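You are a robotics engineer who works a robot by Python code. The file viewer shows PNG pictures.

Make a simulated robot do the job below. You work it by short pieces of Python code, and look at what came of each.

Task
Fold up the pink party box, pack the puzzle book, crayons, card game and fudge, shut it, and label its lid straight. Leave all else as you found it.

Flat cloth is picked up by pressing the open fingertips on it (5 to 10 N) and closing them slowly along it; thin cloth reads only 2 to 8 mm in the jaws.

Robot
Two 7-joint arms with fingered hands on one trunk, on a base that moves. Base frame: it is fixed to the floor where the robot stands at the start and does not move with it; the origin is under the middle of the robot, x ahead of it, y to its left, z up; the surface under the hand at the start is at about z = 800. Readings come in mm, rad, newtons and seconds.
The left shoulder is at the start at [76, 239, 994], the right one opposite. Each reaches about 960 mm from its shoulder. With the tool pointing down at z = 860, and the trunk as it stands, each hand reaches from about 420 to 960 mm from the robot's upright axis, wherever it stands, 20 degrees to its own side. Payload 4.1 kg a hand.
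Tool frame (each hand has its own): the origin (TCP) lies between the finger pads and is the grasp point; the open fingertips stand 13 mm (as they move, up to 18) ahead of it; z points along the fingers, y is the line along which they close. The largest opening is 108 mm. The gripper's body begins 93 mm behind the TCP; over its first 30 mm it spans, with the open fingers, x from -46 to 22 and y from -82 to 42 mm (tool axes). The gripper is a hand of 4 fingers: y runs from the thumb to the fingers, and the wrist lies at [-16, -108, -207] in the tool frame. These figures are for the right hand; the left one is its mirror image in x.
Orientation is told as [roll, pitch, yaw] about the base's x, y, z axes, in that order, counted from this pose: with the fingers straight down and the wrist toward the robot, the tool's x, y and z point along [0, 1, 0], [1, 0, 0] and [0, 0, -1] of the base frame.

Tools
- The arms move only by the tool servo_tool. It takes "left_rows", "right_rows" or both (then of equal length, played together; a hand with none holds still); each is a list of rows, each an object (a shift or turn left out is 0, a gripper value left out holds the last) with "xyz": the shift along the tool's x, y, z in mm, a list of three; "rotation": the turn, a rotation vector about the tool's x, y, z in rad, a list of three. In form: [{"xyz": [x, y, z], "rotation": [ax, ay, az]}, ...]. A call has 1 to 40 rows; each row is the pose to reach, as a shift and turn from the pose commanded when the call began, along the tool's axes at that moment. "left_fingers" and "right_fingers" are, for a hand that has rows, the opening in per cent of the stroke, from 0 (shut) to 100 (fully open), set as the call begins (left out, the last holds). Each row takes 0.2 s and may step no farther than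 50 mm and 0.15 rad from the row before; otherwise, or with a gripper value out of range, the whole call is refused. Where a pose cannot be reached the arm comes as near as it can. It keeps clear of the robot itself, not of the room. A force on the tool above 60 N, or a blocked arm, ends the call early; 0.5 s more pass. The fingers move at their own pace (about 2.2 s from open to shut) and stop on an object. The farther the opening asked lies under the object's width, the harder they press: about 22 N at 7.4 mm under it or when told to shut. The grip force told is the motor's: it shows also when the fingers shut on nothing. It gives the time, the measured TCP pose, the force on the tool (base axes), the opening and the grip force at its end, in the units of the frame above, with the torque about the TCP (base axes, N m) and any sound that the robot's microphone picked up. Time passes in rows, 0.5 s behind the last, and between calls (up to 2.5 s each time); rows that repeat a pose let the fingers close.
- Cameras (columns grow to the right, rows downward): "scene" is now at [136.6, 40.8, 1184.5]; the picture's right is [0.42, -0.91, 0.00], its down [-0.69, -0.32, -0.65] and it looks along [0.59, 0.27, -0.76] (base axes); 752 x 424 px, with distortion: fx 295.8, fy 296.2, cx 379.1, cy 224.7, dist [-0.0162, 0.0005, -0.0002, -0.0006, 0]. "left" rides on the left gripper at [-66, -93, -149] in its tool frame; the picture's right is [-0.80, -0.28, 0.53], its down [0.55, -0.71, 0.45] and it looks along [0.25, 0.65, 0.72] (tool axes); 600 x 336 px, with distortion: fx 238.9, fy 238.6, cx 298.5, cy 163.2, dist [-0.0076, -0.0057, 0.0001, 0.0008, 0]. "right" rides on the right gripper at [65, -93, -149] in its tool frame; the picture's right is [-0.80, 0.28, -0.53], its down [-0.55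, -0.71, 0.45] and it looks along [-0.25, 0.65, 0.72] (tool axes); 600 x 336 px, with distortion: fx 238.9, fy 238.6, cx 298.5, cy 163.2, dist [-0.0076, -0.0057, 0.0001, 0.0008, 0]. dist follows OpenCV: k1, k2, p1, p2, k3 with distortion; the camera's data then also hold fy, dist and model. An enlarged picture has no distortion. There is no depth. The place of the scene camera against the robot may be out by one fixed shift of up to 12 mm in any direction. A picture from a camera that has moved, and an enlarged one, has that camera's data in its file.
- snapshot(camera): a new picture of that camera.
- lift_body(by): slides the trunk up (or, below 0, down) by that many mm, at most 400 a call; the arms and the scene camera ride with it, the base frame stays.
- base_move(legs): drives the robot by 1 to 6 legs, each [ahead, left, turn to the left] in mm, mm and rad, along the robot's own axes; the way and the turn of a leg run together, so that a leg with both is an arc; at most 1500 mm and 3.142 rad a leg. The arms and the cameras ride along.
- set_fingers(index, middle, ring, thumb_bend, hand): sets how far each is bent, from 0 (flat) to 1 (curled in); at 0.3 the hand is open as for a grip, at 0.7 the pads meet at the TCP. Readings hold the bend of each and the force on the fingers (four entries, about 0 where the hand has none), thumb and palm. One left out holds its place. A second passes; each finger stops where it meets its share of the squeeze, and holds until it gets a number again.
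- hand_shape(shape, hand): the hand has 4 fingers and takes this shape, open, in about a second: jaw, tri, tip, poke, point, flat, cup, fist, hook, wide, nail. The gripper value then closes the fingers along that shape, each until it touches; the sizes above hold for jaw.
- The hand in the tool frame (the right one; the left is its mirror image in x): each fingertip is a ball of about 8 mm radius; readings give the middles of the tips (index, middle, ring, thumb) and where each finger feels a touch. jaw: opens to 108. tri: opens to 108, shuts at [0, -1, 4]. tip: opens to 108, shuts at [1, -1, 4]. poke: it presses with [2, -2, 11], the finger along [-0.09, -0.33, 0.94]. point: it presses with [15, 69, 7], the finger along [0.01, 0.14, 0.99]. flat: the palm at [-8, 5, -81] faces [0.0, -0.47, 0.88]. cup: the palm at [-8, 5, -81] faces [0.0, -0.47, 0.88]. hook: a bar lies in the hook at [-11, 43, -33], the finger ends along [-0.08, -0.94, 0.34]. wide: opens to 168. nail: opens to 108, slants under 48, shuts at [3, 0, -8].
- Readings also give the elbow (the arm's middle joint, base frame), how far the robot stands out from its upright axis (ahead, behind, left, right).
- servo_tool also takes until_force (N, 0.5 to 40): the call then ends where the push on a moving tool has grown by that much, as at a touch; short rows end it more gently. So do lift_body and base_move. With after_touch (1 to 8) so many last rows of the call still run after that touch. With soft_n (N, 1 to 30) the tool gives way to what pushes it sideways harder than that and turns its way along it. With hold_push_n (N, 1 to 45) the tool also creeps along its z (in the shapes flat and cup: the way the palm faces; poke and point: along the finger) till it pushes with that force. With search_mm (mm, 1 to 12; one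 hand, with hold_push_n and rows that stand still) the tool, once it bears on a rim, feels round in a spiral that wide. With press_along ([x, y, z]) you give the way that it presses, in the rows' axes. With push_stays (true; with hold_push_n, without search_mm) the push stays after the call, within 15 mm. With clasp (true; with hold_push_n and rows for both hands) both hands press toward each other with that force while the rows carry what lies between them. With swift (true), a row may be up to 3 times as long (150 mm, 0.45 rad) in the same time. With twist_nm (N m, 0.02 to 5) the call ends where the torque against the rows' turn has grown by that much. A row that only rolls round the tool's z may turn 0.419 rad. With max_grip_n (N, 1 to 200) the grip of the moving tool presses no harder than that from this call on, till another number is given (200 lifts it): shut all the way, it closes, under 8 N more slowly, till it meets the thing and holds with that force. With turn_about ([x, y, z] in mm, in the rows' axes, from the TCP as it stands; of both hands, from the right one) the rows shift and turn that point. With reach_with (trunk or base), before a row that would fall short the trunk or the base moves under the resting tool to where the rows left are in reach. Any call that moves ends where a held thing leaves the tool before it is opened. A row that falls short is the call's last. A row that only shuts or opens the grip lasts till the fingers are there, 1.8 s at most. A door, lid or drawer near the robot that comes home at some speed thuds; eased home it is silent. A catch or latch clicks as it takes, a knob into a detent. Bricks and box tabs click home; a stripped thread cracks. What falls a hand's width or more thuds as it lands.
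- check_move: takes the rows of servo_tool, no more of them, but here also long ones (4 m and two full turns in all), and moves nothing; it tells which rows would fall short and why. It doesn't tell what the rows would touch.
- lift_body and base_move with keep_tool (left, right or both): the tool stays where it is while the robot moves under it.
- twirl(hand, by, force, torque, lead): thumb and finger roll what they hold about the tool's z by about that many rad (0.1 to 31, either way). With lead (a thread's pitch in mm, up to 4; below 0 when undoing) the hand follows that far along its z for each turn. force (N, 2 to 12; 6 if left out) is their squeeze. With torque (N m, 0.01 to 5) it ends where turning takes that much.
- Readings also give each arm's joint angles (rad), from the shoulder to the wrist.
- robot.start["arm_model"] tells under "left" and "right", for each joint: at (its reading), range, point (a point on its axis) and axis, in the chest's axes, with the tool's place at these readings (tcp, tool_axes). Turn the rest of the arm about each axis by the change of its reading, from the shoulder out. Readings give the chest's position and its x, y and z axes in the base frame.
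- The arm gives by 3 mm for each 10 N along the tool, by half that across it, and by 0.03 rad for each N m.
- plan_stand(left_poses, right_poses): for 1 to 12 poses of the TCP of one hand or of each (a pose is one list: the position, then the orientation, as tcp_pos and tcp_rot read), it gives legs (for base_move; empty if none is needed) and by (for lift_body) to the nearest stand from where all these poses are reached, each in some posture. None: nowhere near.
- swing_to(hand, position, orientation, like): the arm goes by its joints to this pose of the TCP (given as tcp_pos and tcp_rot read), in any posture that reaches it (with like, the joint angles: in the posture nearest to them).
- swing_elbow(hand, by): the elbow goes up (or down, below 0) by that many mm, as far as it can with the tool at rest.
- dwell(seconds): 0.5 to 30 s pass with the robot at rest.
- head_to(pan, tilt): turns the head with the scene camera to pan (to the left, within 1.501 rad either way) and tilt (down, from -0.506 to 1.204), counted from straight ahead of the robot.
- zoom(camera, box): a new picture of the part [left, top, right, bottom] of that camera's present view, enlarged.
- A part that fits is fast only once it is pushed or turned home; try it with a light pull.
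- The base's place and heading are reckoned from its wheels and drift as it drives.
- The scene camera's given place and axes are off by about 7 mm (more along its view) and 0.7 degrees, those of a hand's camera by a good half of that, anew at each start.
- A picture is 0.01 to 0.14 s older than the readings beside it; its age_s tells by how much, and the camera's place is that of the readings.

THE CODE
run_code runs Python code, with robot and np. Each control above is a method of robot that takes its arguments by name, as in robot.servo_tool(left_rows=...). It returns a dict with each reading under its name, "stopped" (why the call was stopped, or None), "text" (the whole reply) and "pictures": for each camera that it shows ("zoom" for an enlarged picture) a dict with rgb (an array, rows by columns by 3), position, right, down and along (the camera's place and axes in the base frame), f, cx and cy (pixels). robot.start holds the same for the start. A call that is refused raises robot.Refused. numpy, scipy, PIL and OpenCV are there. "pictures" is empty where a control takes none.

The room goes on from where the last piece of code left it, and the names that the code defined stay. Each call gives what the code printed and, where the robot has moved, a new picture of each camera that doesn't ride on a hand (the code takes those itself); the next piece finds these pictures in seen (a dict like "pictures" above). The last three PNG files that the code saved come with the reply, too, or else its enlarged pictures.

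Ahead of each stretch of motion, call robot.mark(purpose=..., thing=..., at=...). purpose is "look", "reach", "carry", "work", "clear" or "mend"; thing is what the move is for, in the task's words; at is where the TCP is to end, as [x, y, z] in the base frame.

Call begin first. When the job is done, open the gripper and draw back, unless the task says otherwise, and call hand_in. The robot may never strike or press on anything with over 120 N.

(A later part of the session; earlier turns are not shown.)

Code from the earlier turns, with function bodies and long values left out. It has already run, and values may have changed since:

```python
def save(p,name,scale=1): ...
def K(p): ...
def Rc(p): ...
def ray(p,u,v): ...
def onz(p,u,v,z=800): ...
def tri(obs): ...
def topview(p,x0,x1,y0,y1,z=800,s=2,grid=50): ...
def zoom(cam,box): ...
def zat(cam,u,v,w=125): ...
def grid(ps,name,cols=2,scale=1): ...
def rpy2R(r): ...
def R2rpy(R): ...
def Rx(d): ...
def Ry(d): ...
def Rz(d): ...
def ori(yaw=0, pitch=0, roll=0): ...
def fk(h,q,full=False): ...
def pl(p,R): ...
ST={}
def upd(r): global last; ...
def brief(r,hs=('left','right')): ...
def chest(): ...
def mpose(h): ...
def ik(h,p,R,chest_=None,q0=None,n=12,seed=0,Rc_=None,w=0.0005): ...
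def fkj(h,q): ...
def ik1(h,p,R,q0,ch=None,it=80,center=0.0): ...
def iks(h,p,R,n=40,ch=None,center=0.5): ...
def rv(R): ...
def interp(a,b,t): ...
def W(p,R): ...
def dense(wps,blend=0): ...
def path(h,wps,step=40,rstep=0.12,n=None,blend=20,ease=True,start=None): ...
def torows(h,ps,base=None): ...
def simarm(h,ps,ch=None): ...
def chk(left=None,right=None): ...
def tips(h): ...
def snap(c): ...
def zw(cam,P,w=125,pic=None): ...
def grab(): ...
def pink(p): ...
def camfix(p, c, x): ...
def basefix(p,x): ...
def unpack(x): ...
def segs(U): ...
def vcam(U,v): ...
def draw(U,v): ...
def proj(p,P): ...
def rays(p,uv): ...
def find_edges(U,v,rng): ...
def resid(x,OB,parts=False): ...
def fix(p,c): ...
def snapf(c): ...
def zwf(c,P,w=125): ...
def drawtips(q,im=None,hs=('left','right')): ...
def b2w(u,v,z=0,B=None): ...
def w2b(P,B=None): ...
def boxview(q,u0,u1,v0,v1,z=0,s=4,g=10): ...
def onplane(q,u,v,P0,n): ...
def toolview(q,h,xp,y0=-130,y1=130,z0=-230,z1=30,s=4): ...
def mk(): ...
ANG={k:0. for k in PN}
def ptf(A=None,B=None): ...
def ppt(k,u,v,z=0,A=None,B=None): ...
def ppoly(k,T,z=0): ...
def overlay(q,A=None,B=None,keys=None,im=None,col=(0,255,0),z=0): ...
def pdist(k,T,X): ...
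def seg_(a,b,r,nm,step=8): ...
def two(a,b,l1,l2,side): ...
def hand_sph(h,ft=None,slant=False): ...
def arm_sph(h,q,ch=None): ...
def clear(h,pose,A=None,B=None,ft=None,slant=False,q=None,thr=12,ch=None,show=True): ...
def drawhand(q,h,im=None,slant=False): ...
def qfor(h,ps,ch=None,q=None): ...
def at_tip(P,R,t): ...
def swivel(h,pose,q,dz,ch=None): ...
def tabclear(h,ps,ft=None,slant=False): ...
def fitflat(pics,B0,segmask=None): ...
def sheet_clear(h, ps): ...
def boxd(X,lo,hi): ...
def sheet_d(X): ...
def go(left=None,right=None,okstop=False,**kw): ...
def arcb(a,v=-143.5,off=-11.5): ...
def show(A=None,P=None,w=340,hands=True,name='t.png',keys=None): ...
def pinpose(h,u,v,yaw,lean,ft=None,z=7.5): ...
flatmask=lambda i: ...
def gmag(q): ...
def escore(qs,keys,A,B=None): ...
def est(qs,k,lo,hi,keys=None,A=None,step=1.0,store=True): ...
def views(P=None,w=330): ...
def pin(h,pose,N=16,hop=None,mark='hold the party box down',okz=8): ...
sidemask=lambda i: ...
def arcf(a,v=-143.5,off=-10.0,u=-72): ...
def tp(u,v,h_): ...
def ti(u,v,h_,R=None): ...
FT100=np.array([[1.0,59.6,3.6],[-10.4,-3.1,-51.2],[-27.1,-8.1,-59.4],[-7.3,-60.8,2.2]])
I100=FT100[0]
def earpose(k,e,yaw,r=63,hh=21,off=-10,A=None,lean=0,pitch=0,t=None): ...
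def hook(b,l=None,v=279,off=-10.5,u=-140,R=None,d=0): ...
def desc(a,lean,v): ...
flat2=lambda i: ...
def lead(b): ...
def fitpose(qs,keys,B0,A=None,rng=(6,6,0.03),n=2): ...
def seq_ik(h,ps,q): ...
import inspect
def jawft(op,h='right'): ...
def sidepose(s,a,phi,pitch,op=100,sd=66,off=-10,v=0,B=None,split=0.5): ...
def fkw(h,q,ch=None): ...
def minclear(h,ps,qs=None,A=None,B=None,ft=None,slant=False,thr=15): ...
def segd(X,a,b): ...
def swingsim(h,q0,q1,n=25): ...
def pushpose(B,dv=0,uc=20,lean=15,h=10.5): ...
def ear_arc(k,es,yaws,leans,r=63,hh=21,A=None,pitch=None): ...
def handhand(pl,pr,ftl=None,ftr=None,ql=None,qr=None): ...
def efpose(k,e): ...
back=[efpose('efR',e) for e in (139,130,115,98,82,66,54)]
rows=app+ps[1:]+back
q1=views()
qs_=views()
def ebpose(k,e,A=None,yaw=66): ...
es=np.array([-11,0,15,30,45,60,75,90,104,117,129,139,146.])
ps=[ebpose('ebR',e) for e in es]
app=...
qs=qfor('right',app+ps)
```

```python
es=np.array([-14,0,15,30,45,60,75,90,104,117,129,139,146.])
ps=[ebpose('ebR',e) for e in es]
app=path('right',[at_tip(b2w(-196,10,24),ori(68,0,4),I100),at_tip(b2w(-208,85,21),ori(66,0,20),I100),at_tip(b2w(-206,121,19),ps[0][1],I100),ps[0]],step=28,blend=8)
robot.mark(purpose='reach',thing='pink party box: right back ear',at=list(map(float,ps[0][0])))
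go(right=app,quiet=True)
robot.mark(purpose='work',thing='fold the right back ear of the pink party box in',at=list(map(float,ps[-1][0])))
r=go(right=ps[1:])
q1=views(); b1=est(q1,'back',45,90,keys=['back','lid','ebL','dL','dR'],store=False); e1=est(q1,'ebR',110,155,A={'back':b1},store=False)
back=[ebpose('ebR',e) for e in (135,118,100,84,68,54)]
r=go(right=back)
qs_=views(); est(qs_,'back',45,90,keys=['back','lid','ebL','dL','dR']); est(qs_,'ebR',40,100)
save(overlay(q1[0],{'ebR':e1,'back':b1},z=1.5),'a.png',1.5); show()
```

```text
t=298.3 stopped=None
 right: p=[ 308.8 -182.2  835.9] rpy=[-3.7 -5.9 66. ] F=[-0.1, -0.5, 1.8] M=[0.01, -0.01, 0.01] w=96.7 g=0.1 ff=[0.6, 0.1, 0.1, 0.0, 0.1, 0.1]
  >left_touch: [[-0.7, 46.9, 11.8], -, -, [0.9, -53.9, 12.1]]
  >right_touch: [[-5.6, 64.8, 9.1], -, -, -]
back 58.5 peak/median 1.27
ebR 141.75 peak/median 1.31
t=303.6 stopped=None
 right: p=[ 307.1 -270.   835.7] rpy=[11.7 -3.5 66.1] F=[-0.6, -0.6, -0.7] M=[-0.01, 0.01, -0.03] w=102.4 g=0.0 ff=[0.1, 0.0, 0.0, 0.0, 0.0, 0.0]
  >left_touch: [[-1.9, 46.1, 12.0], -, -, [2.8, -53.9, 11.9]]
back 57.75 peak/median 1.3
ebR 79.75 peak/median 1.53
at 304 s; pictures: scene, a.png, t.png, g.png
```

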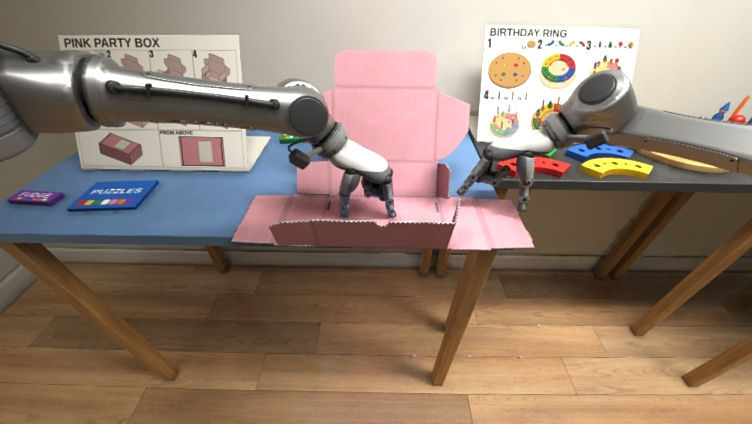

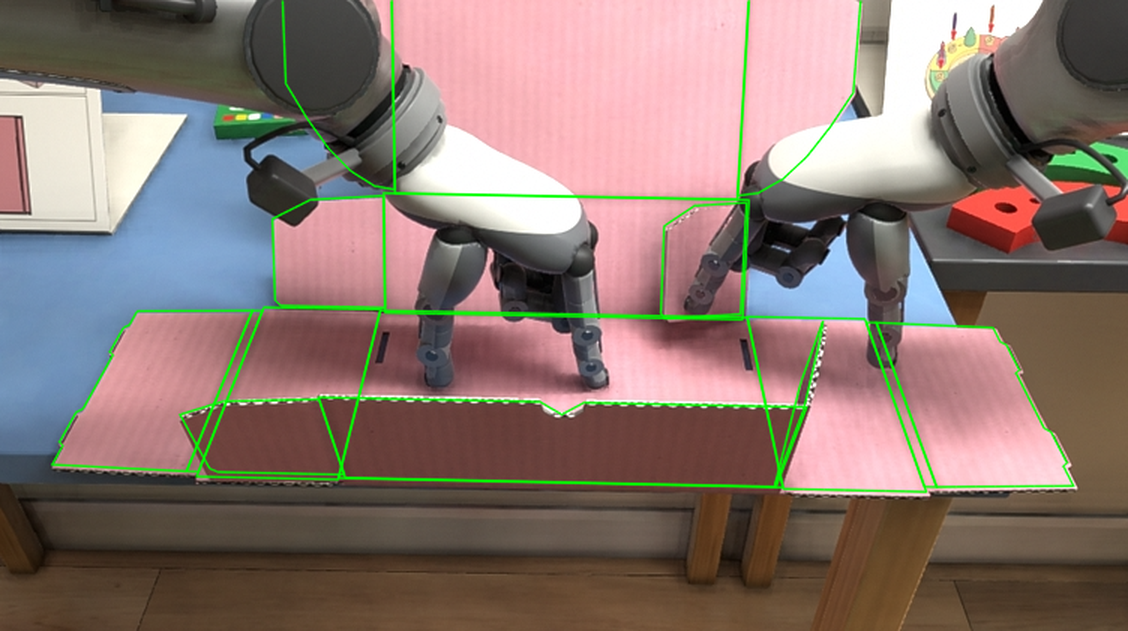

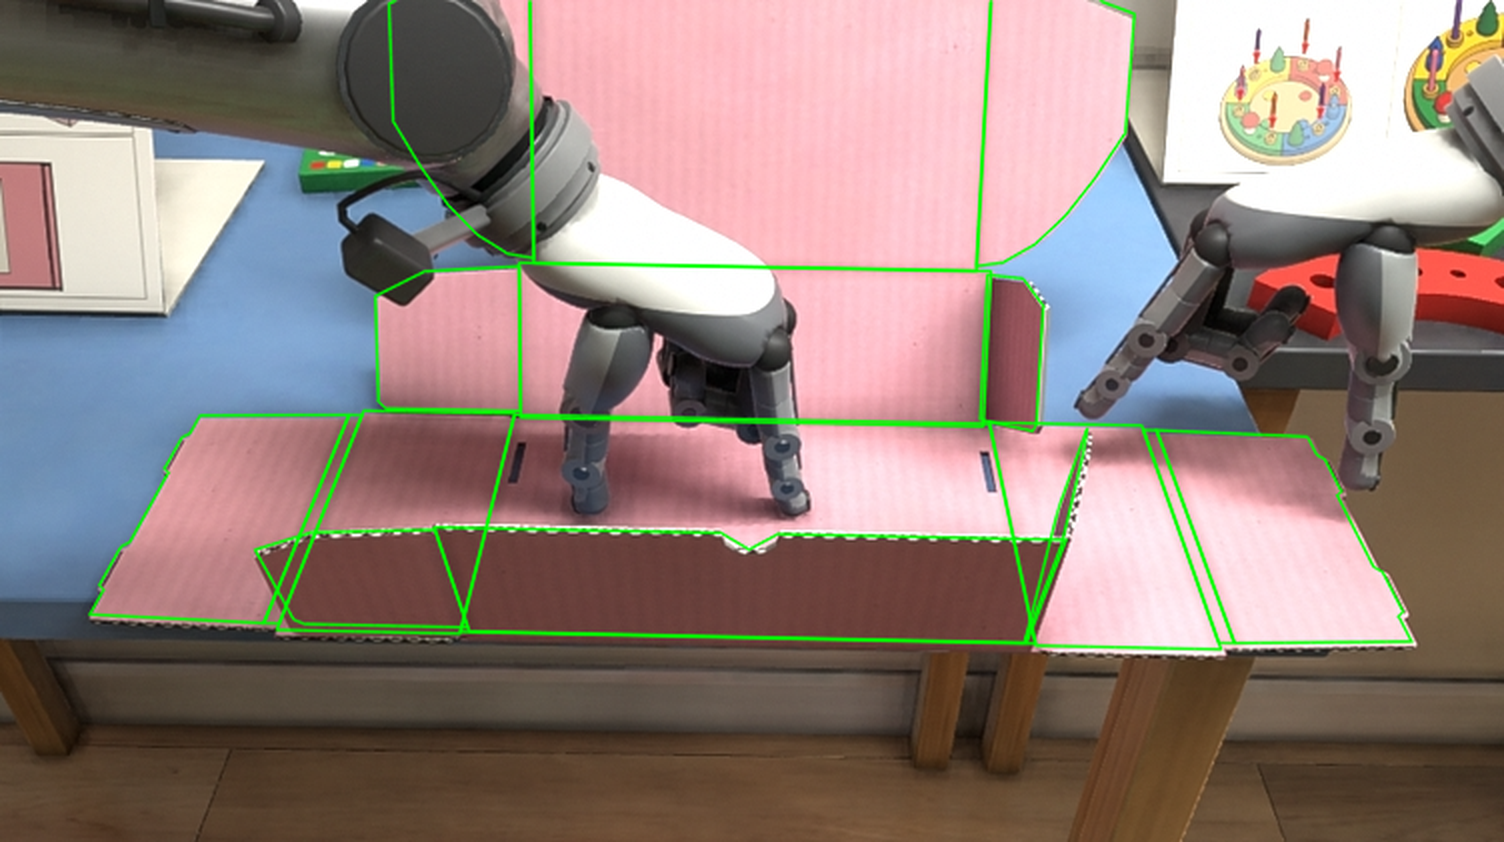

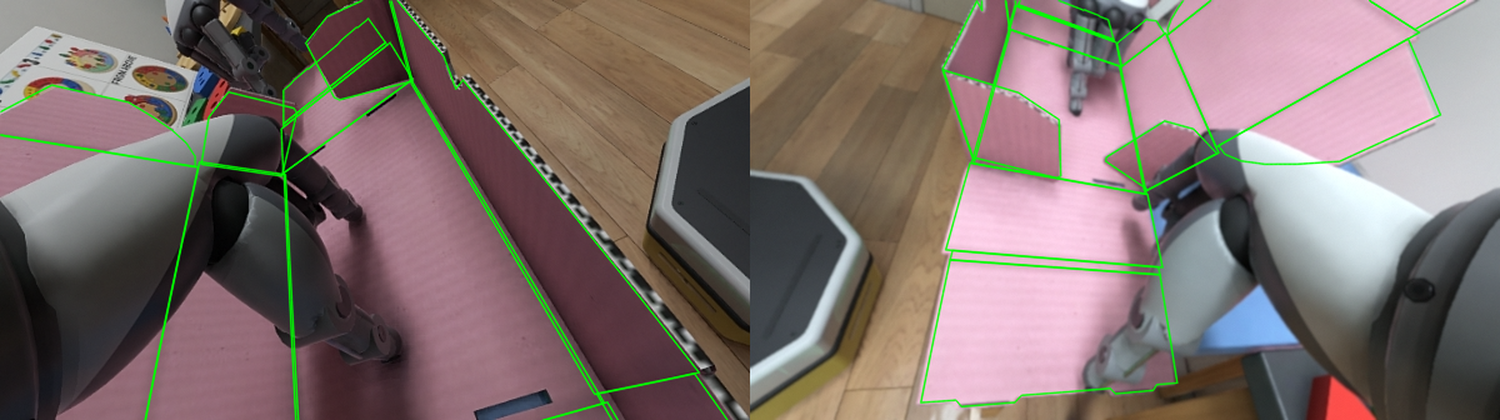

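```python
from scipy.optimize import minimize, differential_evolution
print(ST['left_bend'],ST['right_bend'],ST['left_fingertips'],ST['left_finger forces'],ST['left_contact_force'])
def fyz(b): return np.interp(b,[0,.15,.3,.7,.85,1],[113,89,61,8,-8,-3]),np.interp(b,[0,.15,.3,.7,.85,1],[-22,-5,4,4,-20,-51])
def lft(b,three,tb=0.3):
    y,z=fyz(b); th=[np.interp(tb,[0,.3,.7],[10,7.2,-1]),np.interp(tb,[0,.3,.7],[-82,-61,-9]),np.interp(tb,[0,.3,.7],[-8.4,2,3])]
    if three: return np.array([[-9,y,z],[10,y+1,z],[28,y+1,z-4],th])
    return np.array([[-0.7,y,z],[8.5,-4.1,-50.5],[27.1,-7.9,-59.2],th])
def sphw(h,pose,ft):
    S=hand_sph(h,ft); return pose[0]+np.array([s[0] for s in S])@pose[1].T,np.array([s[1] for s in S]),np.array([s[2] for s in S])
KEYS=['base','front','back','lid','dL','ebL','efL','oL','iL']
T58=ptf({'back':57}); T85=ptf({'back':85})
def holdeval(x,three,tb,verbose=False):
    yaw,pitch,roll,tu,tv=x; R=ori(yaw,pitch,roll); pose=at_tip(b2w(tu,tv,8),R,lft(.3,three,tb)[3])
    Rb,t=T85['back']; bs=np.linspace(.1,.72,32); loc=np.array([Rb.T@(pose[0]+R@lft(b,three,tb)[0]-t) for b in bs])
    if loc[0,2]>-10 or loc[-1,2]<-9.5: return 100+abs(loc[0,2]+10)*(loc[0,2]>-10)+abs(loc[-1,2]+9.5)*(loc[-1,2]<-9.5)
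    b1=np.interp(-9.5,loc[:,2],bs); u1=np.interp(b1,bs,loc[:,1]); h1=np.interp(b1,bs,loc[:,0])-76.7
    cs=[]
    for T,b,end in((T58,max(0.02,b1-0.33),0),(T85,b1,1)):
        X,r,nm=sphw('left',pose,lft(b,three,tb)); m=[]
        for k in KEYS:
            d=pdist(k,T,X)-r; ok=np.ones(len(d),bool)
            if k in('base','oL'): ok=nm!='thumb_tip'
            if end and k in('back','ebL'): d=d+np.where(nm=='index_tip',9,np.where(np.isin(nm,['index','middle_tip','ring_tip']),6,0))
            i=np.where(ok)[0][d[ok].argmin()]; m.append((d[i],k,nm[i]))
        i=np.where(nm!='thumb_tip')[0]; j=i[(X[i,2]-r[i]).argmin()]; m.append((X[j,2]-r[j]-801,'table',nm[j]))
        cs.append(min(m))
    if verbose: print(np.round(x,1),'b1',round(b1,2),'tip u,h',round(u1),round(h1),cs)
    return -min(cs[0][0],cs[1][0],8)+0.25*max(0,u1-125)+0.3*max(0,48-h1)+0.5*max(0,h1-68)+0.15*max(0,tu-80)+0.05*abs(roll)
import time; t0=time.time(); HR={}
for three,tb in((0,.3),(1,.3),(0,0)):
    best=None
    for x0 in([20,-35,-30,90,0],[10,-20,-55,95,0],[35,-25,-50,80,10]):
        s=minimize(holdeval,x0,args=(three,tb),method='Nelder-Mead',options=dict(initial_simplex=np.vstack([x0,x0+np.eye(5)*8]),maxfev=220,xatol=.5,fatol=.05))
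        if best is None or s.fun<best.fun: best=s
    print(three,tb,round(best.fun,1),end=' '); holdeval(best.x,three,tb,True); HR[(three,tb)]=best.x
print(time.time()-t0); print(ori(0,0,-40)@[0,0,1])
```

```text
[0.38, 1.0, 1.0, 0.35] [0.31, 0.93, 0.95, 0.33] [[0.0, 45.4, 6.8], [8.9, -2.3, -62.7], [27.3, -3.3, -69.4], [5.4, -47.4, 4.2]] [7.4, 0.0, 0.1, 0.0, 9.2, 0.0] [-0.6, -2.0, 17.4]
0 0.3 4.0 [ 30.9 -21.6 -33.5  80.1   7.2] b1 0.45 tip u,h 124 51 [(np.float64(0.060545041429850954), 'dL', np.str_('index_tip')), (np.float64(-2.352441667297521), 'dL', np.str_('index'))]
1 0.3 4.1 [ 34.  -15.6 -30.8  68.4 -12.5] b1 0.3 tip u,h 123 50 [(np.float64(4.998269729962985), 'ebL', np.str_('middle_tip')), (np.float64(-2.5584288693945734), 'ebL', np.str_('middle_tip'))]
0 0 3.3 [ 35.6 -24.8 -44.3  79.9   4.4] b1 0.59 tip u,h 125 53 [(np.float64(2.1003895674595547), 'dL', np.str_('index_tip')), (np.float64(-1.09759065237205), 'ebL', np.str_('index'))]
4.9139251708984375
[ 0.   -0.64 -0.77]
at 304 s; pictures: none, as the robot has not moved
```

```python
t0=time.time()
def holdeval2(x,three,verbose=False,wall=86,h='left'):
    yaw,pitch,roll,tu,tv,tb=x; R=ori(yaw,pitch,roll); pose=at_tip(b2w(tu,tv,8),R,lft(.3,three,tb)[3])
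    Rb,t=T85['back']; bs=np.linspace(.1,.72,32); loc=np.array([Rb.T@(pose[0]+R@lft(b,three,tb)[0]-t) for b in bs])
    if loc[0,2]>-10 or loc[-1,2]<-9.5: return 100+abs(loc[0,2]+10)*(loc[0,2]>-10)+abs(loc[-1,2]+9.5)*(loc[-1,2]<-9.5)
    b1=np.interp(-9.5,loc[:,2],bs); u1=np.interp(b1,bs,loc[:,1]); h1=np.interp(b1,bs,loc[:,0])-76.7
    Rb,t=T58['back']; bs=np.linspace(0,.6,25); l0=np.array([Rb.T@(pose[0]+R@lft(b,three,tb)[0]-t) for b in bs])
    ok=np.where(l0[:,2]<-17)[0]
    if len(ok)==0: return 60+l0[:,2].min()+17
    b0=bs[ok[-1]]; cs=[]
    for T,b,end in((T58,b0,0),(T72,(b0+b1)/2+.02,1),(T85,b1,1)):
        X,r,nm=sphw('left',pose,lft(b,three,tb)); m=[]
        for k in KEYS:
            d=pdist(k,T,X)-r; ok=np.ones(len(d),bool)
            if k in('base','oL'): ok=nm!='thumb_tip'
            if end and k in('back','ebL'): d=d+np.where(np.isin(nm,['index_tip','middle_tip','ring_tip']),12,np.where(np.isin(nm,['index','middle','ring']),6,0))
            i=np.where(ok)[0][d[ok].argmin()]; m.append((round(float(d[i]),1),k,str(nm[i])))
        cs.append(min(m))
    if verbose: print(np.round(x,2),'b0',round(b0,2),'b1',round(b1,2),'tip u,h',round(u1),round(h1),cs)
    return -min(min(c[0] for c in cs),7)+0.3*max(0,u1-128)+0.3*max(0,46-h1)+0.5*max(0,h1-68)+0.15*max(0,tu-80)+0.05*abs(roll)
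T72=ptf({'back':72})
for three in (1,0):
    s=differential_evolution(holdeval2,[(-10,60),(-45,5),(-65,0),(40,105),(-45,40),(0,.4)],args=(three,),popsize=9,maxiter=45,seed=1,tol=0,polish=False)
    print(three,round(s.fun,1),end=' '); holdeval2(s.x,three,True); HR[three]=s.x
print(time.time()-t0)
```

```text
1 6.6 [ 32.84 -19.27 -51.43  81.19  11.5    0.02] b0 0.15 b1 0.7 tip u,h 110 47 [(-3.1, 'efL', 'wrist'), (-3.8, 'ebL', 'ring'), (-3.8, 'ebL', 'index')]
0 5.5 [ 34.56 -22.21 -44.89  80.61  18.4    0.04] b0 0.15 b1 0.72 tip u,h 116 44 [(1.0, 'dL', 'index_tip'), (0.1, 'dL', 'index'), (-2.6, 'ebL', 'index')]
11.45923376083374
at 304 s; pictures: none, as the robot has not moved
```

```python
def stateclear(pose,ft,T,end,allow=(12,6)):
    X,r,nm=sphw('left',pose,ft); m=[]
    for k in KEYS:
        d=pdist(k,T,X)-r; ok=np.ones(len(d),bool)
        if k in('base','oL'): ok=nm!='thumb_tip'
        if end and k in('back','ebL'): d=d+np.where(nm=='index_tip',allow[0],np.where(nm=='index',allow[1],0))
        i=np.where(ok)[0][d[ok].argmin()]; m.append((round(float(d[i]),1),k,str(nm[i])))
    return sorted(m)
def endeval(x,verbose=False):
    yaw,pitch,roll,tu,tv,tb=x; R=ori(yaw,pitch,roll); pose=at_tip(b2w(tu,tv,8),R,lft(.3,0,tb)[3])
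    Rb,t=T85['back']; bs=np.linspace(.1,.72,32); loc=np.array([Rb.T@(pose[0]+R@lft(b,0,tb)[0]-t) for b in bs])
    if loc[0,2]>-10 or loc[-1,2]<-9.5: return 100+abs(loc[0,2]+10)*(loc[0,2]>-10)+abs(loc[-1,2]+9.5)*(loc[-1,2]<-9.5)
    b1=np.interp(-9.5,loc[:,2],bs); u1=np.interp(b1,bs,loc[:,1]); h1=np.interp(b1,bs,loc[:,0])-76.7
    m=stateclear(pose,lft(b1,0,tb),T85,1)
    if verbose: print(np.round(x,2),'b1',round(b1,2),'tip u,h',round(u1),round(h1),m[:4])
    return -min(m[0][0],6)+0.3*max(0,u1-130)+0.3*max(0,48-h1)+0.5*max(0,h1-68)+0.15*max(0,tu-80)+0.06*abs(roll)
for tbb in((0.29,.31),(0,.02)):
    s=differential_evolution(endeval,[(-10,70),(-45,5),(-65,0),(40,105),(-60,40),tbb],popsize=10,maxiter=50,seed=1,tol=0,polish=False)
    print(round(s.fun,1),end=' '); endeval(s.x,True); HR[('e',tbb[0])]=s.x
```

```text
-3.1 [ -0.49 -11.73  -0.    62.77 -57.38   0.31] b1 0.12 tip u,h 58 52 [(3.1, 'back', 'index'), (3.8, 'lid', 'index'), (6.7, 'front', 'thumb'), (25.6, 'base', 'thumb')]
-1.9 [ 32.   -14.19 -19.26  44.23 -54.8    0.02] b1 0.12 tip u,h 129 58 [(3.1, 'ebL', 'index'), (3.2, 'dL', 'index'), (4.5, 'front', 'thumb'), (5.1, 'back', 'index')]
at 304 s; pictures: none, as the robot has not moved
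```

```python
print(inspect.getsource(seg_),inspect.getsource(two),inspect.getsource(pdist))
# look at my own hands closely, to check the finger model
qL=zwf('scene',mpose('left')[0]+[0,0,50],130); qR=zwf('scene',mpose('right')[0]+[0,0,50],130)
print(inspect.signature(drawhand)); 
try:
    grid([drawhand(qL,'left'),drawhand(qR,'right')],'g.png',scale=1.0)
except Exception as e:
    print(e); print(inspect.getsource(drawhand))
```

```text
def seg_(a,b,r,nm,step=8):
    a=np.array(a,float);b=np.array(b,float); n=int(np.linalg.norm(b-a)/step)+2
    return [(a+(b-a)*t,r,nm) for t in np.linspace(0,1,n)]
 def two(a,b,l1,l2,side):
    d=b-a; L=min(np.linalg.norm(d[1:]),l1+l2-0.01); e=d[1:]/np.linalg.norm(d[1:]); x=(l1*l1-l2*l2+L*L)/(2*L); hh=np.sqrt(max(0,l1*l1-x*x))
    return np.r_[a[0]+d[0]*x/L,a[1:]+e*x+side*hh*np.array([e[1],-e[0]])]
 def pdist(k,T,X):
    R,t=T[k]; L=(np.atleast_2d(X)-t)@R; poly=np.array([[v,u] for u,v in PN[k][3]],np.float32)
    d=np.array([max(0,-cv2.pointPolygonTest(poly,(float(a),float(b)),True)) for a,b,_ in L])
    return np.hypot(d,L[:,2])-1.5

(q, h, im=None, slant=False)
at 304 s; pictures: g.png
```

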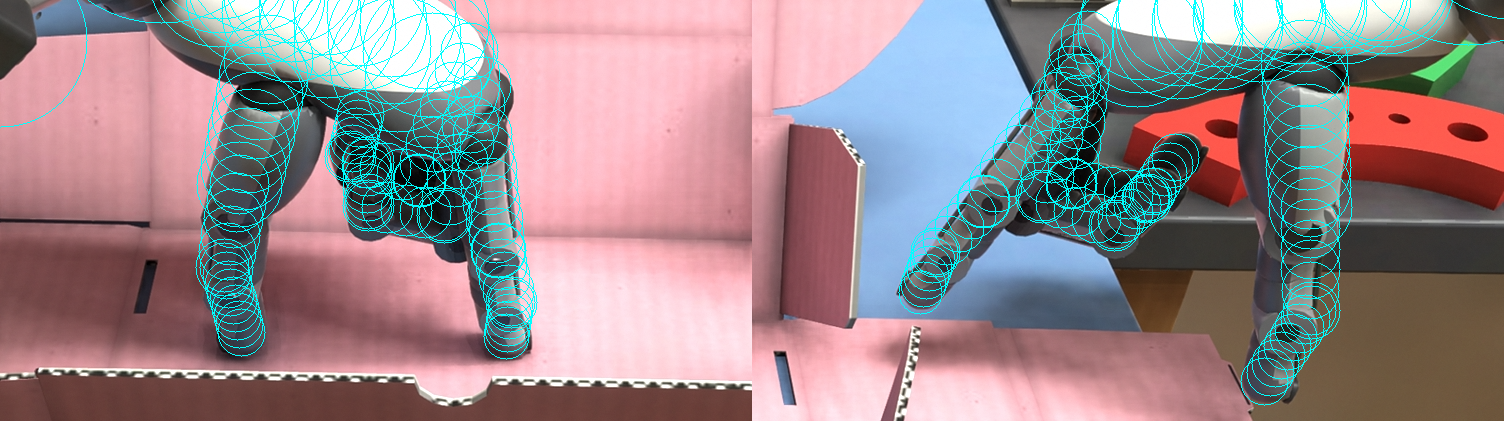

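```python
def stateclear(pose,ft,T,end,keys=None):
    X,r,nm=sphw('left',pose,ft); m=[]
    for k in keys or KEYS:
        d=pdist(k,T,X)-r; ok=np.ones(len(d),bool)
        if k in('base','oL'): ok=nm!='thumb_tip'
        if end and k in('back','ebL'):
            f=np.isin(nm,['index_tip','index']); d=np.where(f,np.where(d>-2,d+8,6+(d+2)*3),d)
        i=np.where(ok)[0][d[ok].argmin()]; m.append((round(float(d[i]),1),k,str(nm[i])))
    return sorted(m)
def endeval(x,verbose=False,bmin=.27):
    yaw,pitch,roll,tu,tv,tb=x; R=ori(yaw,pitch,roll); pose=at_tip(b2w(tu,tv,8),R,lft(.3,0,tb)[3])
    Rb,t=T85['back']; bs=np.linspace(bmin,.72,32); loc=np.array([Rb.T@(pose[0]+R@lft(b,0,tb)[0]-t) for b in bs])
    if loc[0,2]>-10 or loc[-1,2]<-9.5: return 100+abs(loc[0,2]+10)*(loc[0,2]>-10)+abs(loc[-1,2]+9.5)*(loc[-1,2]<-9.5)
    b1=np.interp(-9.5,loc[:,2],bs); u1=np.interp(b1,bs,loc[:,1]); h1=np.interp(b1,bs,loc[:,0])-76.7
    m=stateclear(pose,lft(b1,0,tb),T85,1)
    if verbose: print(np.round(x,2),'b1',round(b1,2),'tip u,h',round(u1),round(h1),m[:4])
    return -min(m[0][0],6)+0.3*max(0,u1-130)+0.3*max(0,48-h1)+0.5*max(0,h1-68)+0.15*max(0,tu-80)+0.06*abs(roll)
for tbb in((0.29,.31),(0,.02)):
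  for seed in (1,2):
    s=differential_evolution(endeval,[(-10,70),(-45,5),(-75,0),(40,108),(-60,40),tbb],popsize=12,maxiter=60,seed=seed,tol=0,polish=False)
    print(round(s.fun,1),end=' '); endeval(s.x,True); HR[('e',tbb[0],seed)]=s.x
```

```text
8.1 [ -6.37 -30.07  -0.    59.75  -6.15   0.31] b1 0.36 tip u,h 44 66 [(-8.1, 'lid', 'index'), (-5.6, 'back', 'index_tip'), (21.1, 'base', 'thumb'), (32.2, 'front', 'wrist')]
8.1 [ -5.42 -30.76  -0.08  79.88  -6.3    0.3 ] b1 0.36 tip u,h 65 67 [(-8.1, 'lid', 'index'), (-3.7, 'back', 'index_tip'), (20.9, 'base', 'thumb'), (30.5, 'dL', 'ring')]
5.2 [ 39.54 -27.69 -41.68  79.76  -0.07   0.02] b1 0.46 tip u,h 139 65 [(-0.1, 'dL', 'index'), (-0.1, 'ebL', 'index_tip'), (1.9, 'efL', 'wrist'), (3.8, 'front', 'wrist')]
8.1 [ -5.36 -29.12  -0.01  44.48 -30.89   0.01] b1 0.35 tip u,h 25 66 [(-8.1, 'lid', 'index'), (-5.5, 'back', 'index_tip'), (21.4, 'base', 'thumb'), (23.9, 'front', 'thumb')]
at 304 s; pictures: none, as the robot has not moved
```

```python
qs_=views(); est(qs_,'front',60,95,keys=['front','efL']); est(qs_,'efR',55,90); est(qs_,'back',50,70,keys=['back','ebL','ebR']); est(qs_,'lid',-8,10,keys=['lid','dL','dR','tuck']); est(qs_,'ebR',60,95)
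JC=jawft(3)
def eargrip(b,e,lam=10,r=64,hh=5.8,up=0):
    Re,te=ptf({'back':b,'ebR':e})['ebR']   # panel axes: x=v (up the wall), y=u, z=inner face
    upv=Re[:,0]; far=-Re[:,1]; n=Re[:,2]
    l=np.radians(lam); z=-(upv*np.cos(l)+far*np.sin(l)); y=n; x=np.cross(y,z); R=np.c_[x,y,z]
    P=Re@np.array([76.7+hh,-(117.3+r),9.5])+te+up*upv
    return at_tip(P,R,np.array([9,9.3,4.]))
for b,e in((58,80),(72,95),(86.5,108)):
    p=eargrip(b,e); print(b,e,p[0].round(),np.degrees(R2rpy(p[1])).round(),[w2b(p[0]+p[1]@t).round(1) for t in JC])
    clear('right',p,A={'back':b,'ebR':e,'efR':81},ft=JC,thr=14); print('   ',handhand(mpose('left'),p,ftr=JC))
for up in (0,40,80):
    p=eargrip(58,80,up=up); clear('right',p,A={'efR':81},ft=jawft(35),thr=14)
ps=[eargrip(58,80,up=80),eargrip(58,80),eargrip(72,95),eargrip(86.5,108)]
for o in qfor('right',path('right',ps))[::4]: print(o[0],round(o[1],3),o[2].round(),round(o[3],2))
```

```text
front 76.0 peak/median 2.59
efR 72.0 peak/median 2.12
back 59.75 peak/median 1.16
lid -1.25 peak/median 1.33
ebR 79.25 peak/median 1.78
58 80 [ 319. -182.  841.] [22. -5. 97.] [array([-118.8,   24.9,   37.7]), array([-115.5,   42.3,   30.8]), array([-112.5,   60.2,   27.9]), array([-137.2,   35.8,   33.8])]
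    [(-0.0, 'ebR', 'index_tip'), (0.0, 'ebR', 'middle_tip'), (0.0, 'ebR', 'ring_tip'), (0.4, 'ebR', 'thumb_tip'), (2.9, 'ebR', 'thumb'), (5.4, 'ebR', 'middle'), (8.0, 'ebR', 'index'), (8.1, 'ebR', 'ring')]
    (79.3, 'ring', 'middle')
72 95 [ 311. -167.  830.] [ 8.  2. 84.] [array([-102. ,   18.7,   23.5]), array([-103.6,   37.4,   20.8]), array([-105.1,   55.7,   22.3]), array([-122.7,   25.3,   23.9])]
    [(-0.0, 'ebR', 'index_tip'), (0.0, 'ebR', 'middle_tip'), (0.0, 'ebR', 'ring_tip'), (0.4, 'ebR', 'thumb_tip'), (2.9, 'ebR', 'thumb'), (5.4, 'ebR', 'middle'), (8.0, 'ebR', 'index'), (8.1, 'ebR', 'ring'), (12.5, 'base', 'middle_tip')]
    (52.3, 'middle', 'index')
86.5 108 [ 308. -154.  817.] [-7.  1. 71.] [array([-88.2,  19.3,   7.8]), array([-94. ,  37.3,  10. ]), array([-99.2,  53.9,  16.1]), array([-109.8,   20.8,   10.2])]
    [(-0.5, 'base', 'index_tip'), (-0.0, 'ebR', 'index_tip'), (0.0, 'ebR', 'middle_tip'), (0.0, 'ebR', 'ring_tip'), (0.4, 'ebR', 'thumb_tip'), (1.7, 'base', 'middle_tip'), (1.7, 'base', 'thumb_tip'), (2.5, 'table', 'index_tip'), (2.9, 'ebR', 'thumb')]
    (33.3, 'middle', 'index')
    [(10.5, 'dR', 'wrist')]
    [(11.1, 'dR', 'wrist')]
    []
[ 1.4   1.15 -1.43  1.34 -0.71  1.11  2.22] 0.0 [  43. -555. 1039.] 0.75
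[ 1.53  0.79 -1.47  0.8  -0.59  1.6   1.96] 0.0 [ 122. -437. 1038.] 0.38
[ 1.47  0.85 -1.46  1.08 -0.67  1.39  2.  ] 0.0 [ 111. -464. 1022.] 0.58
[ 1.53  1.02 -1.52  1.48 -0.96  0.91  2.37] 0.0 [  79. -509. 1060.] 0.61
at 304 s; pictures: 497_zoom.png
```

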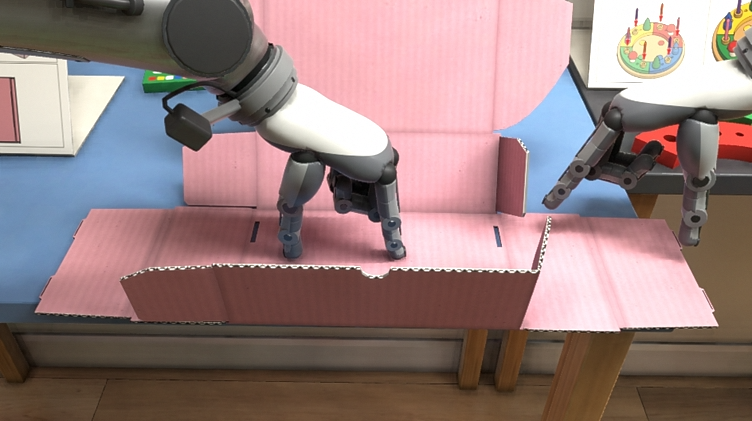

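```python
def efpose2(k,e,wall,hh,pitch=-4,yaw=70,r=62):
    s=1 if k[-1]=='R' else -1
    return earpose(k,e,s*yaw,r=r,hh=hh,lean=s*np.interp(e,[0,60,120],[-14,-8,3]),pitch=np.interp(e,[20,80],[0,pitch]),A={'front':wall})
es=[62,78,94,110,124,136,145,151]
ps=[efpose2('efR',e,78,20) for e in es]
back=[efpose2('efR',e,w,hh) for e,w,hh in ((151,80,20),(141,84,22),(126,87,23),(110,89,24),(95,90,24),(82,90,24),(68,90,25))]
app=path('right',[at_tip(b2w(-163,0,33),ori(69,-3,0),I100),ps[0]],step=25,blend=8,ease=False)
minclear('right',app); 
for e,p in zip(es,ps): print(e,w2b(p[0]+p[1]@I100).round(),end=' '); clear('right',p,A={'efR':max(e,72),'front':78},thr=8)
print(tabclear('right',app+ps+back),min(k[3] for k in qfor('right',app+ps+back)))
robot.mark(purpose='work',thing='fold the right front ear of the pink party box further in',at=list(map(float,ps[-1][0])))
r=go(right=app+ps[1:]+back)
qs_=views(); est(qs_,'front',60,95,keys=['front','efL']); est(qs_,'efR',60,100); est(qs_,'back',50,70,keys=['back','ebL','ebR']); est(qs_,'ebR',60,95)
show()
```

```text
right [(11.3, 'efR', 'index', 3), (11.7, 'efR', 'index_tip', 2)]
62 [-155.  -32.   28.]     []
78 [-140.  -24.   30.]     [(1.4, 'efR', 'index_tip'), (1.5, 'efR', 'index')]
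94 [-123.  -20.   31.]     [(1.6, 'efR', 'index_tip'), (2.0, 'efR', 'index')]
110 [-105.  -21.   31.]     [(1.7, 'efR', 'index_tip'), (2.7, 'efR', 'index')]
124 [-91. -25.  30.]     [(1.7, 'efR', 'index_tip'), (3.2, 'efR', 'index')]
136 [-80. -32.  29.]     [(1.6, 'efR', 'index_tip'), (3.2, 'efR', 'index')]
145 [-72. -38.  27.]     [(1.5, 'efR', 'index_tip'), (3.1, 'efR', 'index')]
151 [-68. -43.  26.]     [(1.4, 'efR', 'index_tip'), (2.9, 'efR', 'index')]
10.491894167848955 0.37703411170219114
t=307.7 stopped=None
 right: p=[ 238.2 -261.8  825.7] rpy=[-6.4 -3.3 69.6] F=[-0.8, -0.9, 0.1] M=[0.02, -0.02, -0.01] w=98.7 g=0.0 ff=[0.0, 0.1, 0.0, 0.0, 0.1, 0.1]
  >left_touch: [[-1.5, 46.6, 12.3], -, -, [1.8, -54.8, 11.7]]
front 75.75 peak/median 2.65
efR 76.5 peak/median 1.75
back 59.75 peak/median 1.13
ebR 79.25 peak/median 1.5
at 314 s; pictures: scene, t.png, g.png
```

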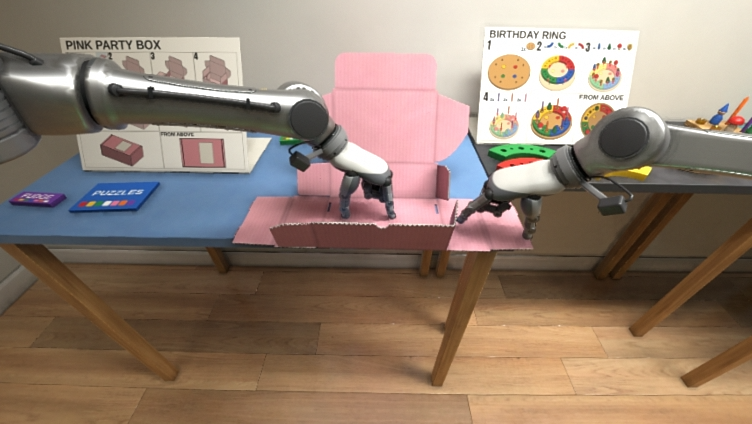

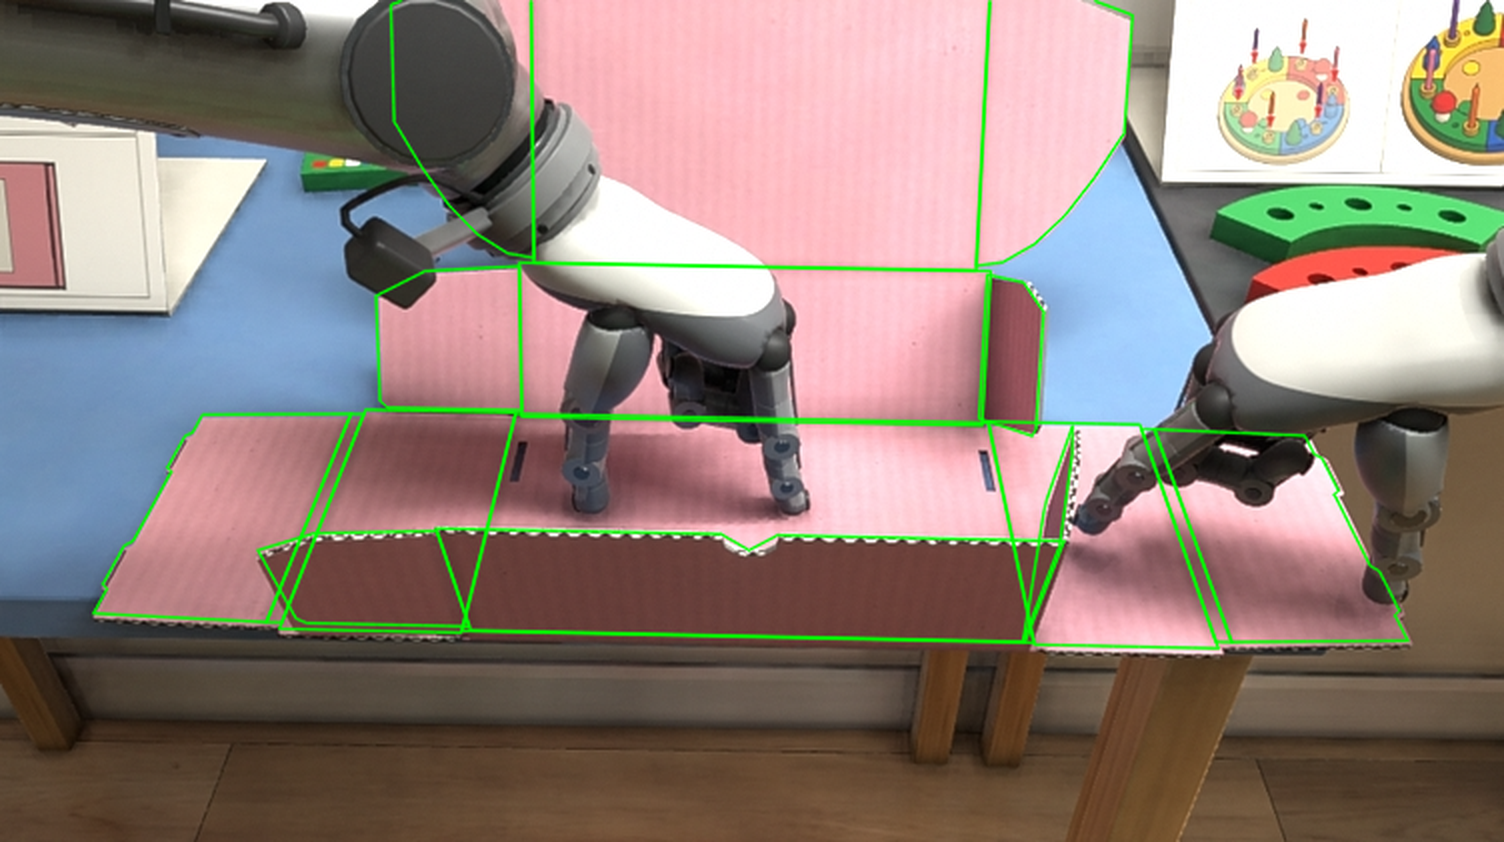

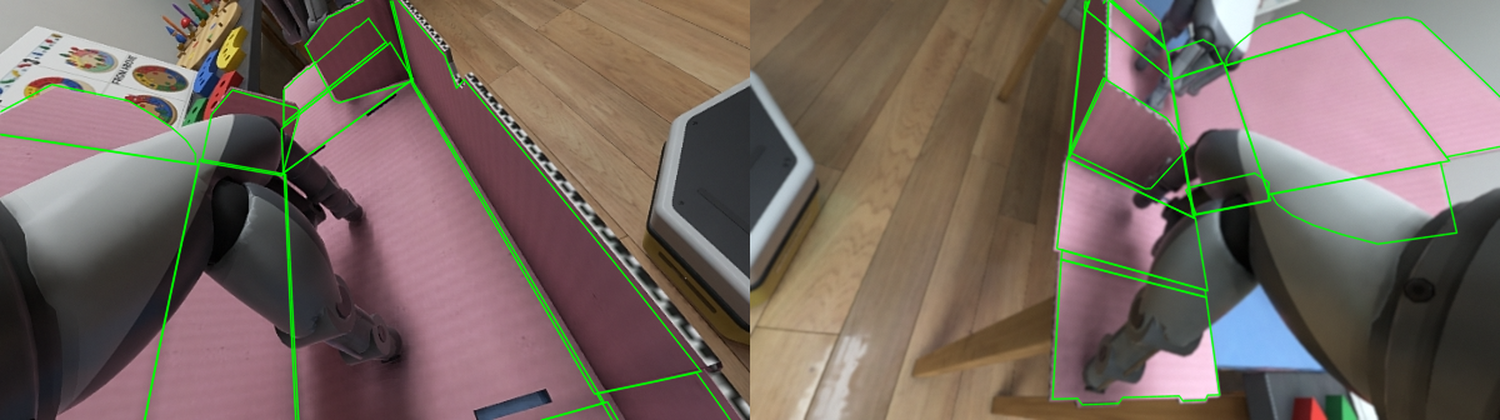

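```python
b=ANG['back']-0.5
p,R=mpose('right'); g0=eargrip(b,88,up=72)
wp=[(p+[0,-8,45],R),(p+[12,5,92],ori(76,-2,2)),(g0[0]+[-6,-4,14],g0[1]),g0]
ps=path('right',wp,step=30,blend=15); n=len(ps)
fts=[jawft(max(45,100-9*i)) for i in range(n)]
qs=qfor('right',ps); o=minclear('right',ps,[k[0] for k in qs],ft=fts,thr=20); print(n,qs[-1][0],min(k[3] for k in qs))
ps2=[eargrip(b,88,up=u) for u in (50,25,0)]; q2=qfor('right',ps2,q=qs[-1][0]); minclear('right',ps2,[k[0] for k in q2],ft=jawft(45),thr=25)
clear('right',(p,R),ft=jawft(100))
```

```text
right [(10.9, 'efR', 'index_tip', 0), (13.2, 'ebR', 'ring_tip', 6), (13.2, 'efR', 'middle_tip', 0), (14.4, 'efR', 'index', 0), (14.6, 'ebR', 'middle_tip', 6), (17.2, 'ebR', 'thumb_tip', 9), (17.6, 'efR', 'middle', 0), (19.0, 'lid', 'ring_tip', 9)]
10 [ 1.58  0.71 -1.5   0.73 -0.6   1.63  2.  ] 0.34926598945921117
   right [(13.8, 'ebR', 'thumb_tip', 1), (15.5, 'ebR', 'thumb', 2), (19.0, 'back', 'ring_tip', 0), (19.1, 'base', 'ring_tip', 2), (20.3, 'lid', 'ring_tip', 0), (20.5, 'lid', 'ring', 0), (20.7, 'back', 'ring', 0), (21.7, 'base', 'middle_tip', 2), (21.8, 'lid', 'palm', 2), (22.1, 'table', 'ring_tip', 2)]
    [(8.8, 'efR', 'index_tip'), (9.0, 'iR', 'thumb_tip'), (9.9, 'efR', 'middle_tip')]
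at 314 s; pictures: none, as the robot has not moved
```

```python
gp=eargrip(b,88)
robot.mark(purpose='reach',thing='pink party box: right back ear, to draw the back wall upright',at=list(map(float,gp[0])))
upd(robot.hand_shape(shape='jaw',hand='right'))
p,R=mpose('right')
wp=[(p+[0,-8,45],R),(p+[12,5,92],ori(76,-2,2)),(g0[0]+[-6,-4,14],g0[1]),g0,eargrip(b,88,up=22)]
r=go(right=path('right',wp,step=28,blend=15),rf=45)
print(ST['right_fingertips'],ST['right_joint angles'],chest()[0])
qs_=views(); est(qs_,'back',50,70,keys=['back','ebL','ebR']); est(qs_,'ebR',60,95)
zr=zwf('right',ppt('ebR',-170,90),70); zl=zwf('left',ppt('ebR',-170,100),70); zs=zwf('scene',ppt('ebR',-160,110),90)
grid([drawtips(zr,'right',overlay(zr,z=1.5)) if 'im' in inspect.signature(drawtips).parameters else overlay(zr,z=1.5),overlay(zl,z=1.5)],'g.png',scale=1.25); save(overlay(zs,z=1.5),'t.png',1.5)
```

```text
t=318.0 stopped=None
 right: p=[ 327.8 -171.4  860.5] rpy=[20.6 -1.  90.5] F=[-0.3, -0.2, 0.6] M=[0.03, 0.01, 0.0] w=49.1 g=0.0 ff=[0.0, 0.1, 0.0, 0.0, 0.0, 0.1]
  >left_touch: [[-1.1, 46.6, 11.8], -, -, [1.5, -53.6, 11.7]]
[[9.3, 32.2, 3.8], [-9.3, 31.5, 4.4], [-28.4, 32.9, 0.9], [-2.8, -31.8, 2.9]] [1.513, 0.806, -1.485, 0.972, -0.632, 1.48, 2.047] [-316.7  -48.8  988.4]
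back 60.25 peak/median 1.23
ebR 80.5 peak/median 1.49
Traceback (most recent call last):
  File "code98", line 11, in <module>
    grid([drawtips(zr,'right',overlay(zr,z=1.5)) if 'im' in inspect.signature(drawtips).parameters else overlay(zr,z=1.5),overlay(zl,z=1.5)],'g.png',scale=1.25); save(overlay(zs,z=1.5),'t.png',1.5)
          ~~~~~~~~^^^^^^^^^^^^^^^^^^^^^^^^^^^^^^
  File "code20", line 11, in drawtips
    for T in tips(h):
             ~~~~^^^
  File "code14", line 51, in tips
    p,R=mpose(h); return p+np.array(ST[h+'_fingertips'])@R.T
        ~~~~~^^^
  File "code11", line 4, in mpose
    def mpose(h): return np.array(ST[h+'_tcp_pos'],float),rpy2R(ST[h+'_tcp_rot'])
                                     ~^~~~~~~~~~~
numpy._core._exceptions._UFuncNoLoopError: ufunc 'add' did not contain a loop with signature matching types (dtype('uint8'), dtype('<U8')) -> None
at 318 s; pictures: scene, 517_zoom.png, 519_zoom.png, 521_zoom.png
```

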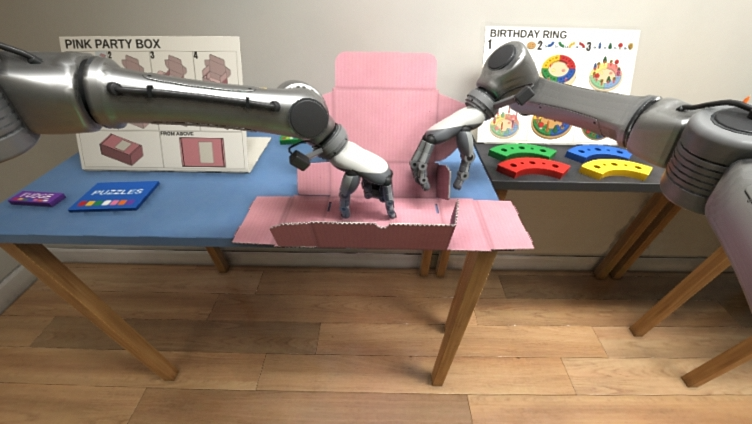

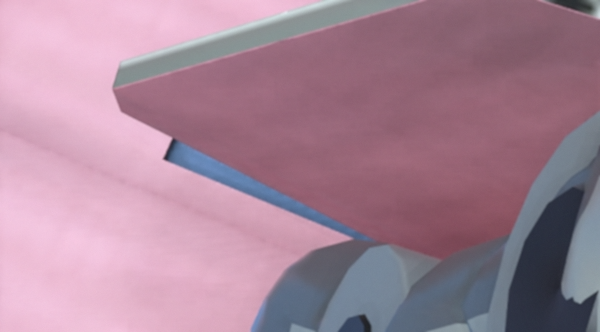

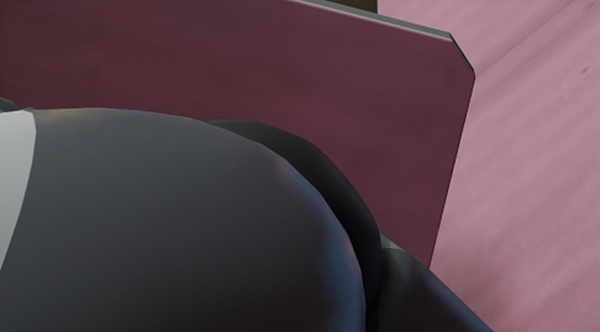

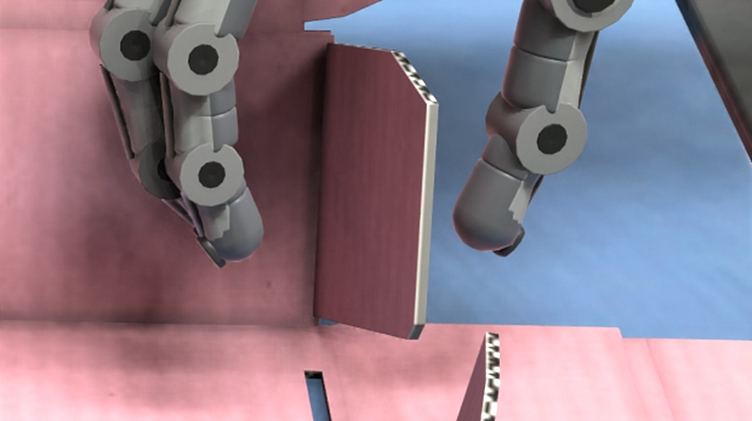

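```python
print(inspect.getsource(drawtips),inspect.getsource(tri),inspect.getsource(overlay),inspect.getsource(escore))
grid([overlay(zr,z=-1.5),overlay(zl,z=1.5)],'g.png',scale=1.25); save(drawtips(zs,overlay(zs,z=1.5),'right'),'t.png',2)
```

```text
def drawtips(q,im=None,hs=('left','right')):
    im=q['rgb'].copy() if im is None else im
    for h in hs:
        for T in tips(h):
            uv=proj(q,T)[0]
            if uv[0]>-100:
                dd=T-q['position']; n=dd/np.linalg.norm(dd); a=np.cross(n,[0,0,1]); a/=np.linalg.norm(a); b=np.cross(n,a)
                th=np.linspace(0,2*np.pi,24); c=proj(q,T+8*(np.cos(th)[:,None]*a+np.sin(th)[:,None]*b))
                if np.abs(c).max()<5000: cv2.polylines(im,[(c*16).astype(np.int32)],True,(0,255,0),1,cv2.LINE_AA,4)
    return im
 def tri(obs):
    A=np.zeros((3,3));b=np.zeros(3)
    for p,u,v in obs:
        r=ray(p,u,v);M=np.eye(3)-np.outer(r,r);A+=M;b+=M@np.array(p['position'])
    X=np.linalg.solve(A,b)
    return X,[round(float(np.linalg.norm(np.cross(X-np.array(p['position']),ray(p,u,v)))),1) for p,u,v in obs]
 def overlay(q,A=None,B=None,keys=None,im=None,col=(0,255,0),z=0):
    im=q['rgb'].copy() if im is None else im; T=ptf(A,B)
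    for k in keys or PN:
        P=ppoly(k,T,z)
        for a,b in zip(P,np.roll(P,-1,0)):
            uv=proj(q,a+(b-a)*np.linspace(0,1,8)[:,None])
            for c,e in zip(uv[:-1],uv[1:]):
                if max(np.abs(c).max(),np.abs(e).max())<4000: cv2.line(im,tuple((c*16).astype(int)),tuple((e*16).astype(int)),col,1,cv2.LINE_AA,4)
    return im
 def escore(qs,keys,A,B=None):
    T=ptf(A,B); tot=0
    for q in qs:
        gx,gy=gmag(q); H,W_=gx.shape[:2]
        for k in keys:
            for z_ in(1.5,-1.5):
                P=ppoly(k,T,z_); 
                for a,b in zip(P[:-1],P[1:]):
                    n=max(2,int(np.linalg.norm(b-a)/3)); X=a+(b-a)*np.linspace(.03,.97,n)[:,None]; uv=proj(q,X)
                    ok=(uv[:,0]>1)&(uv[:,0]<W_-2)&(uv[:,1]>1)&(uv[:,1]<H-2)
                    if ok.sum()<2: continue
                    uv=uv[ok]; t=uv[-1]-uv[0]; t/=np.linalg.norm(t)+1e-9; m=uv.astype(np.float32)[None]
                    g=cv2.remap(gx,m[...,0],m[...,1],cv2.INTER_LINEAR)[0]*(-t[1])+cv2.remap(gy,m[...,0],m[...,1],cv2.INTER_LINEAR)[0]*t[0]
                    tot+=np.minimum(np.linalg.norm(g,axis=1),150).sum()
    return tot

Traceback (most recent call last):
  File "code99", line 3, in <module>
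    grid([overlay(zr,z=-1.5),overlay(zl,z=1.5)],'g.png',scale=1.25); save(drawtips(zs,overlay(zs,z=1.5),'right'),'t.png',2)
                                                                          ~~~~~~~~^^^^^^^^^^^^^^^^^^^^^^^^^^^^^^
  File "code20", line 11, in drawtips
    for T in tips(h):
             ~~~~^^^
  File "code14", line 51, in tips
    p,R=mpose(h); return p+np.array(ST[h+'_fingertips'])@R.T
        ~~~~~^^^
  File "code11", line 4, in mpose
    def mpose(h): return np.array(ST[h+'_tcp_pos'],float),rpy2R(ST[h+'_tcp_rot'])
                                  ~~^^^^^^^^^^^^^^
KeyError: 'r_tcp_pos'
at 318 s; pictures: g.png
```

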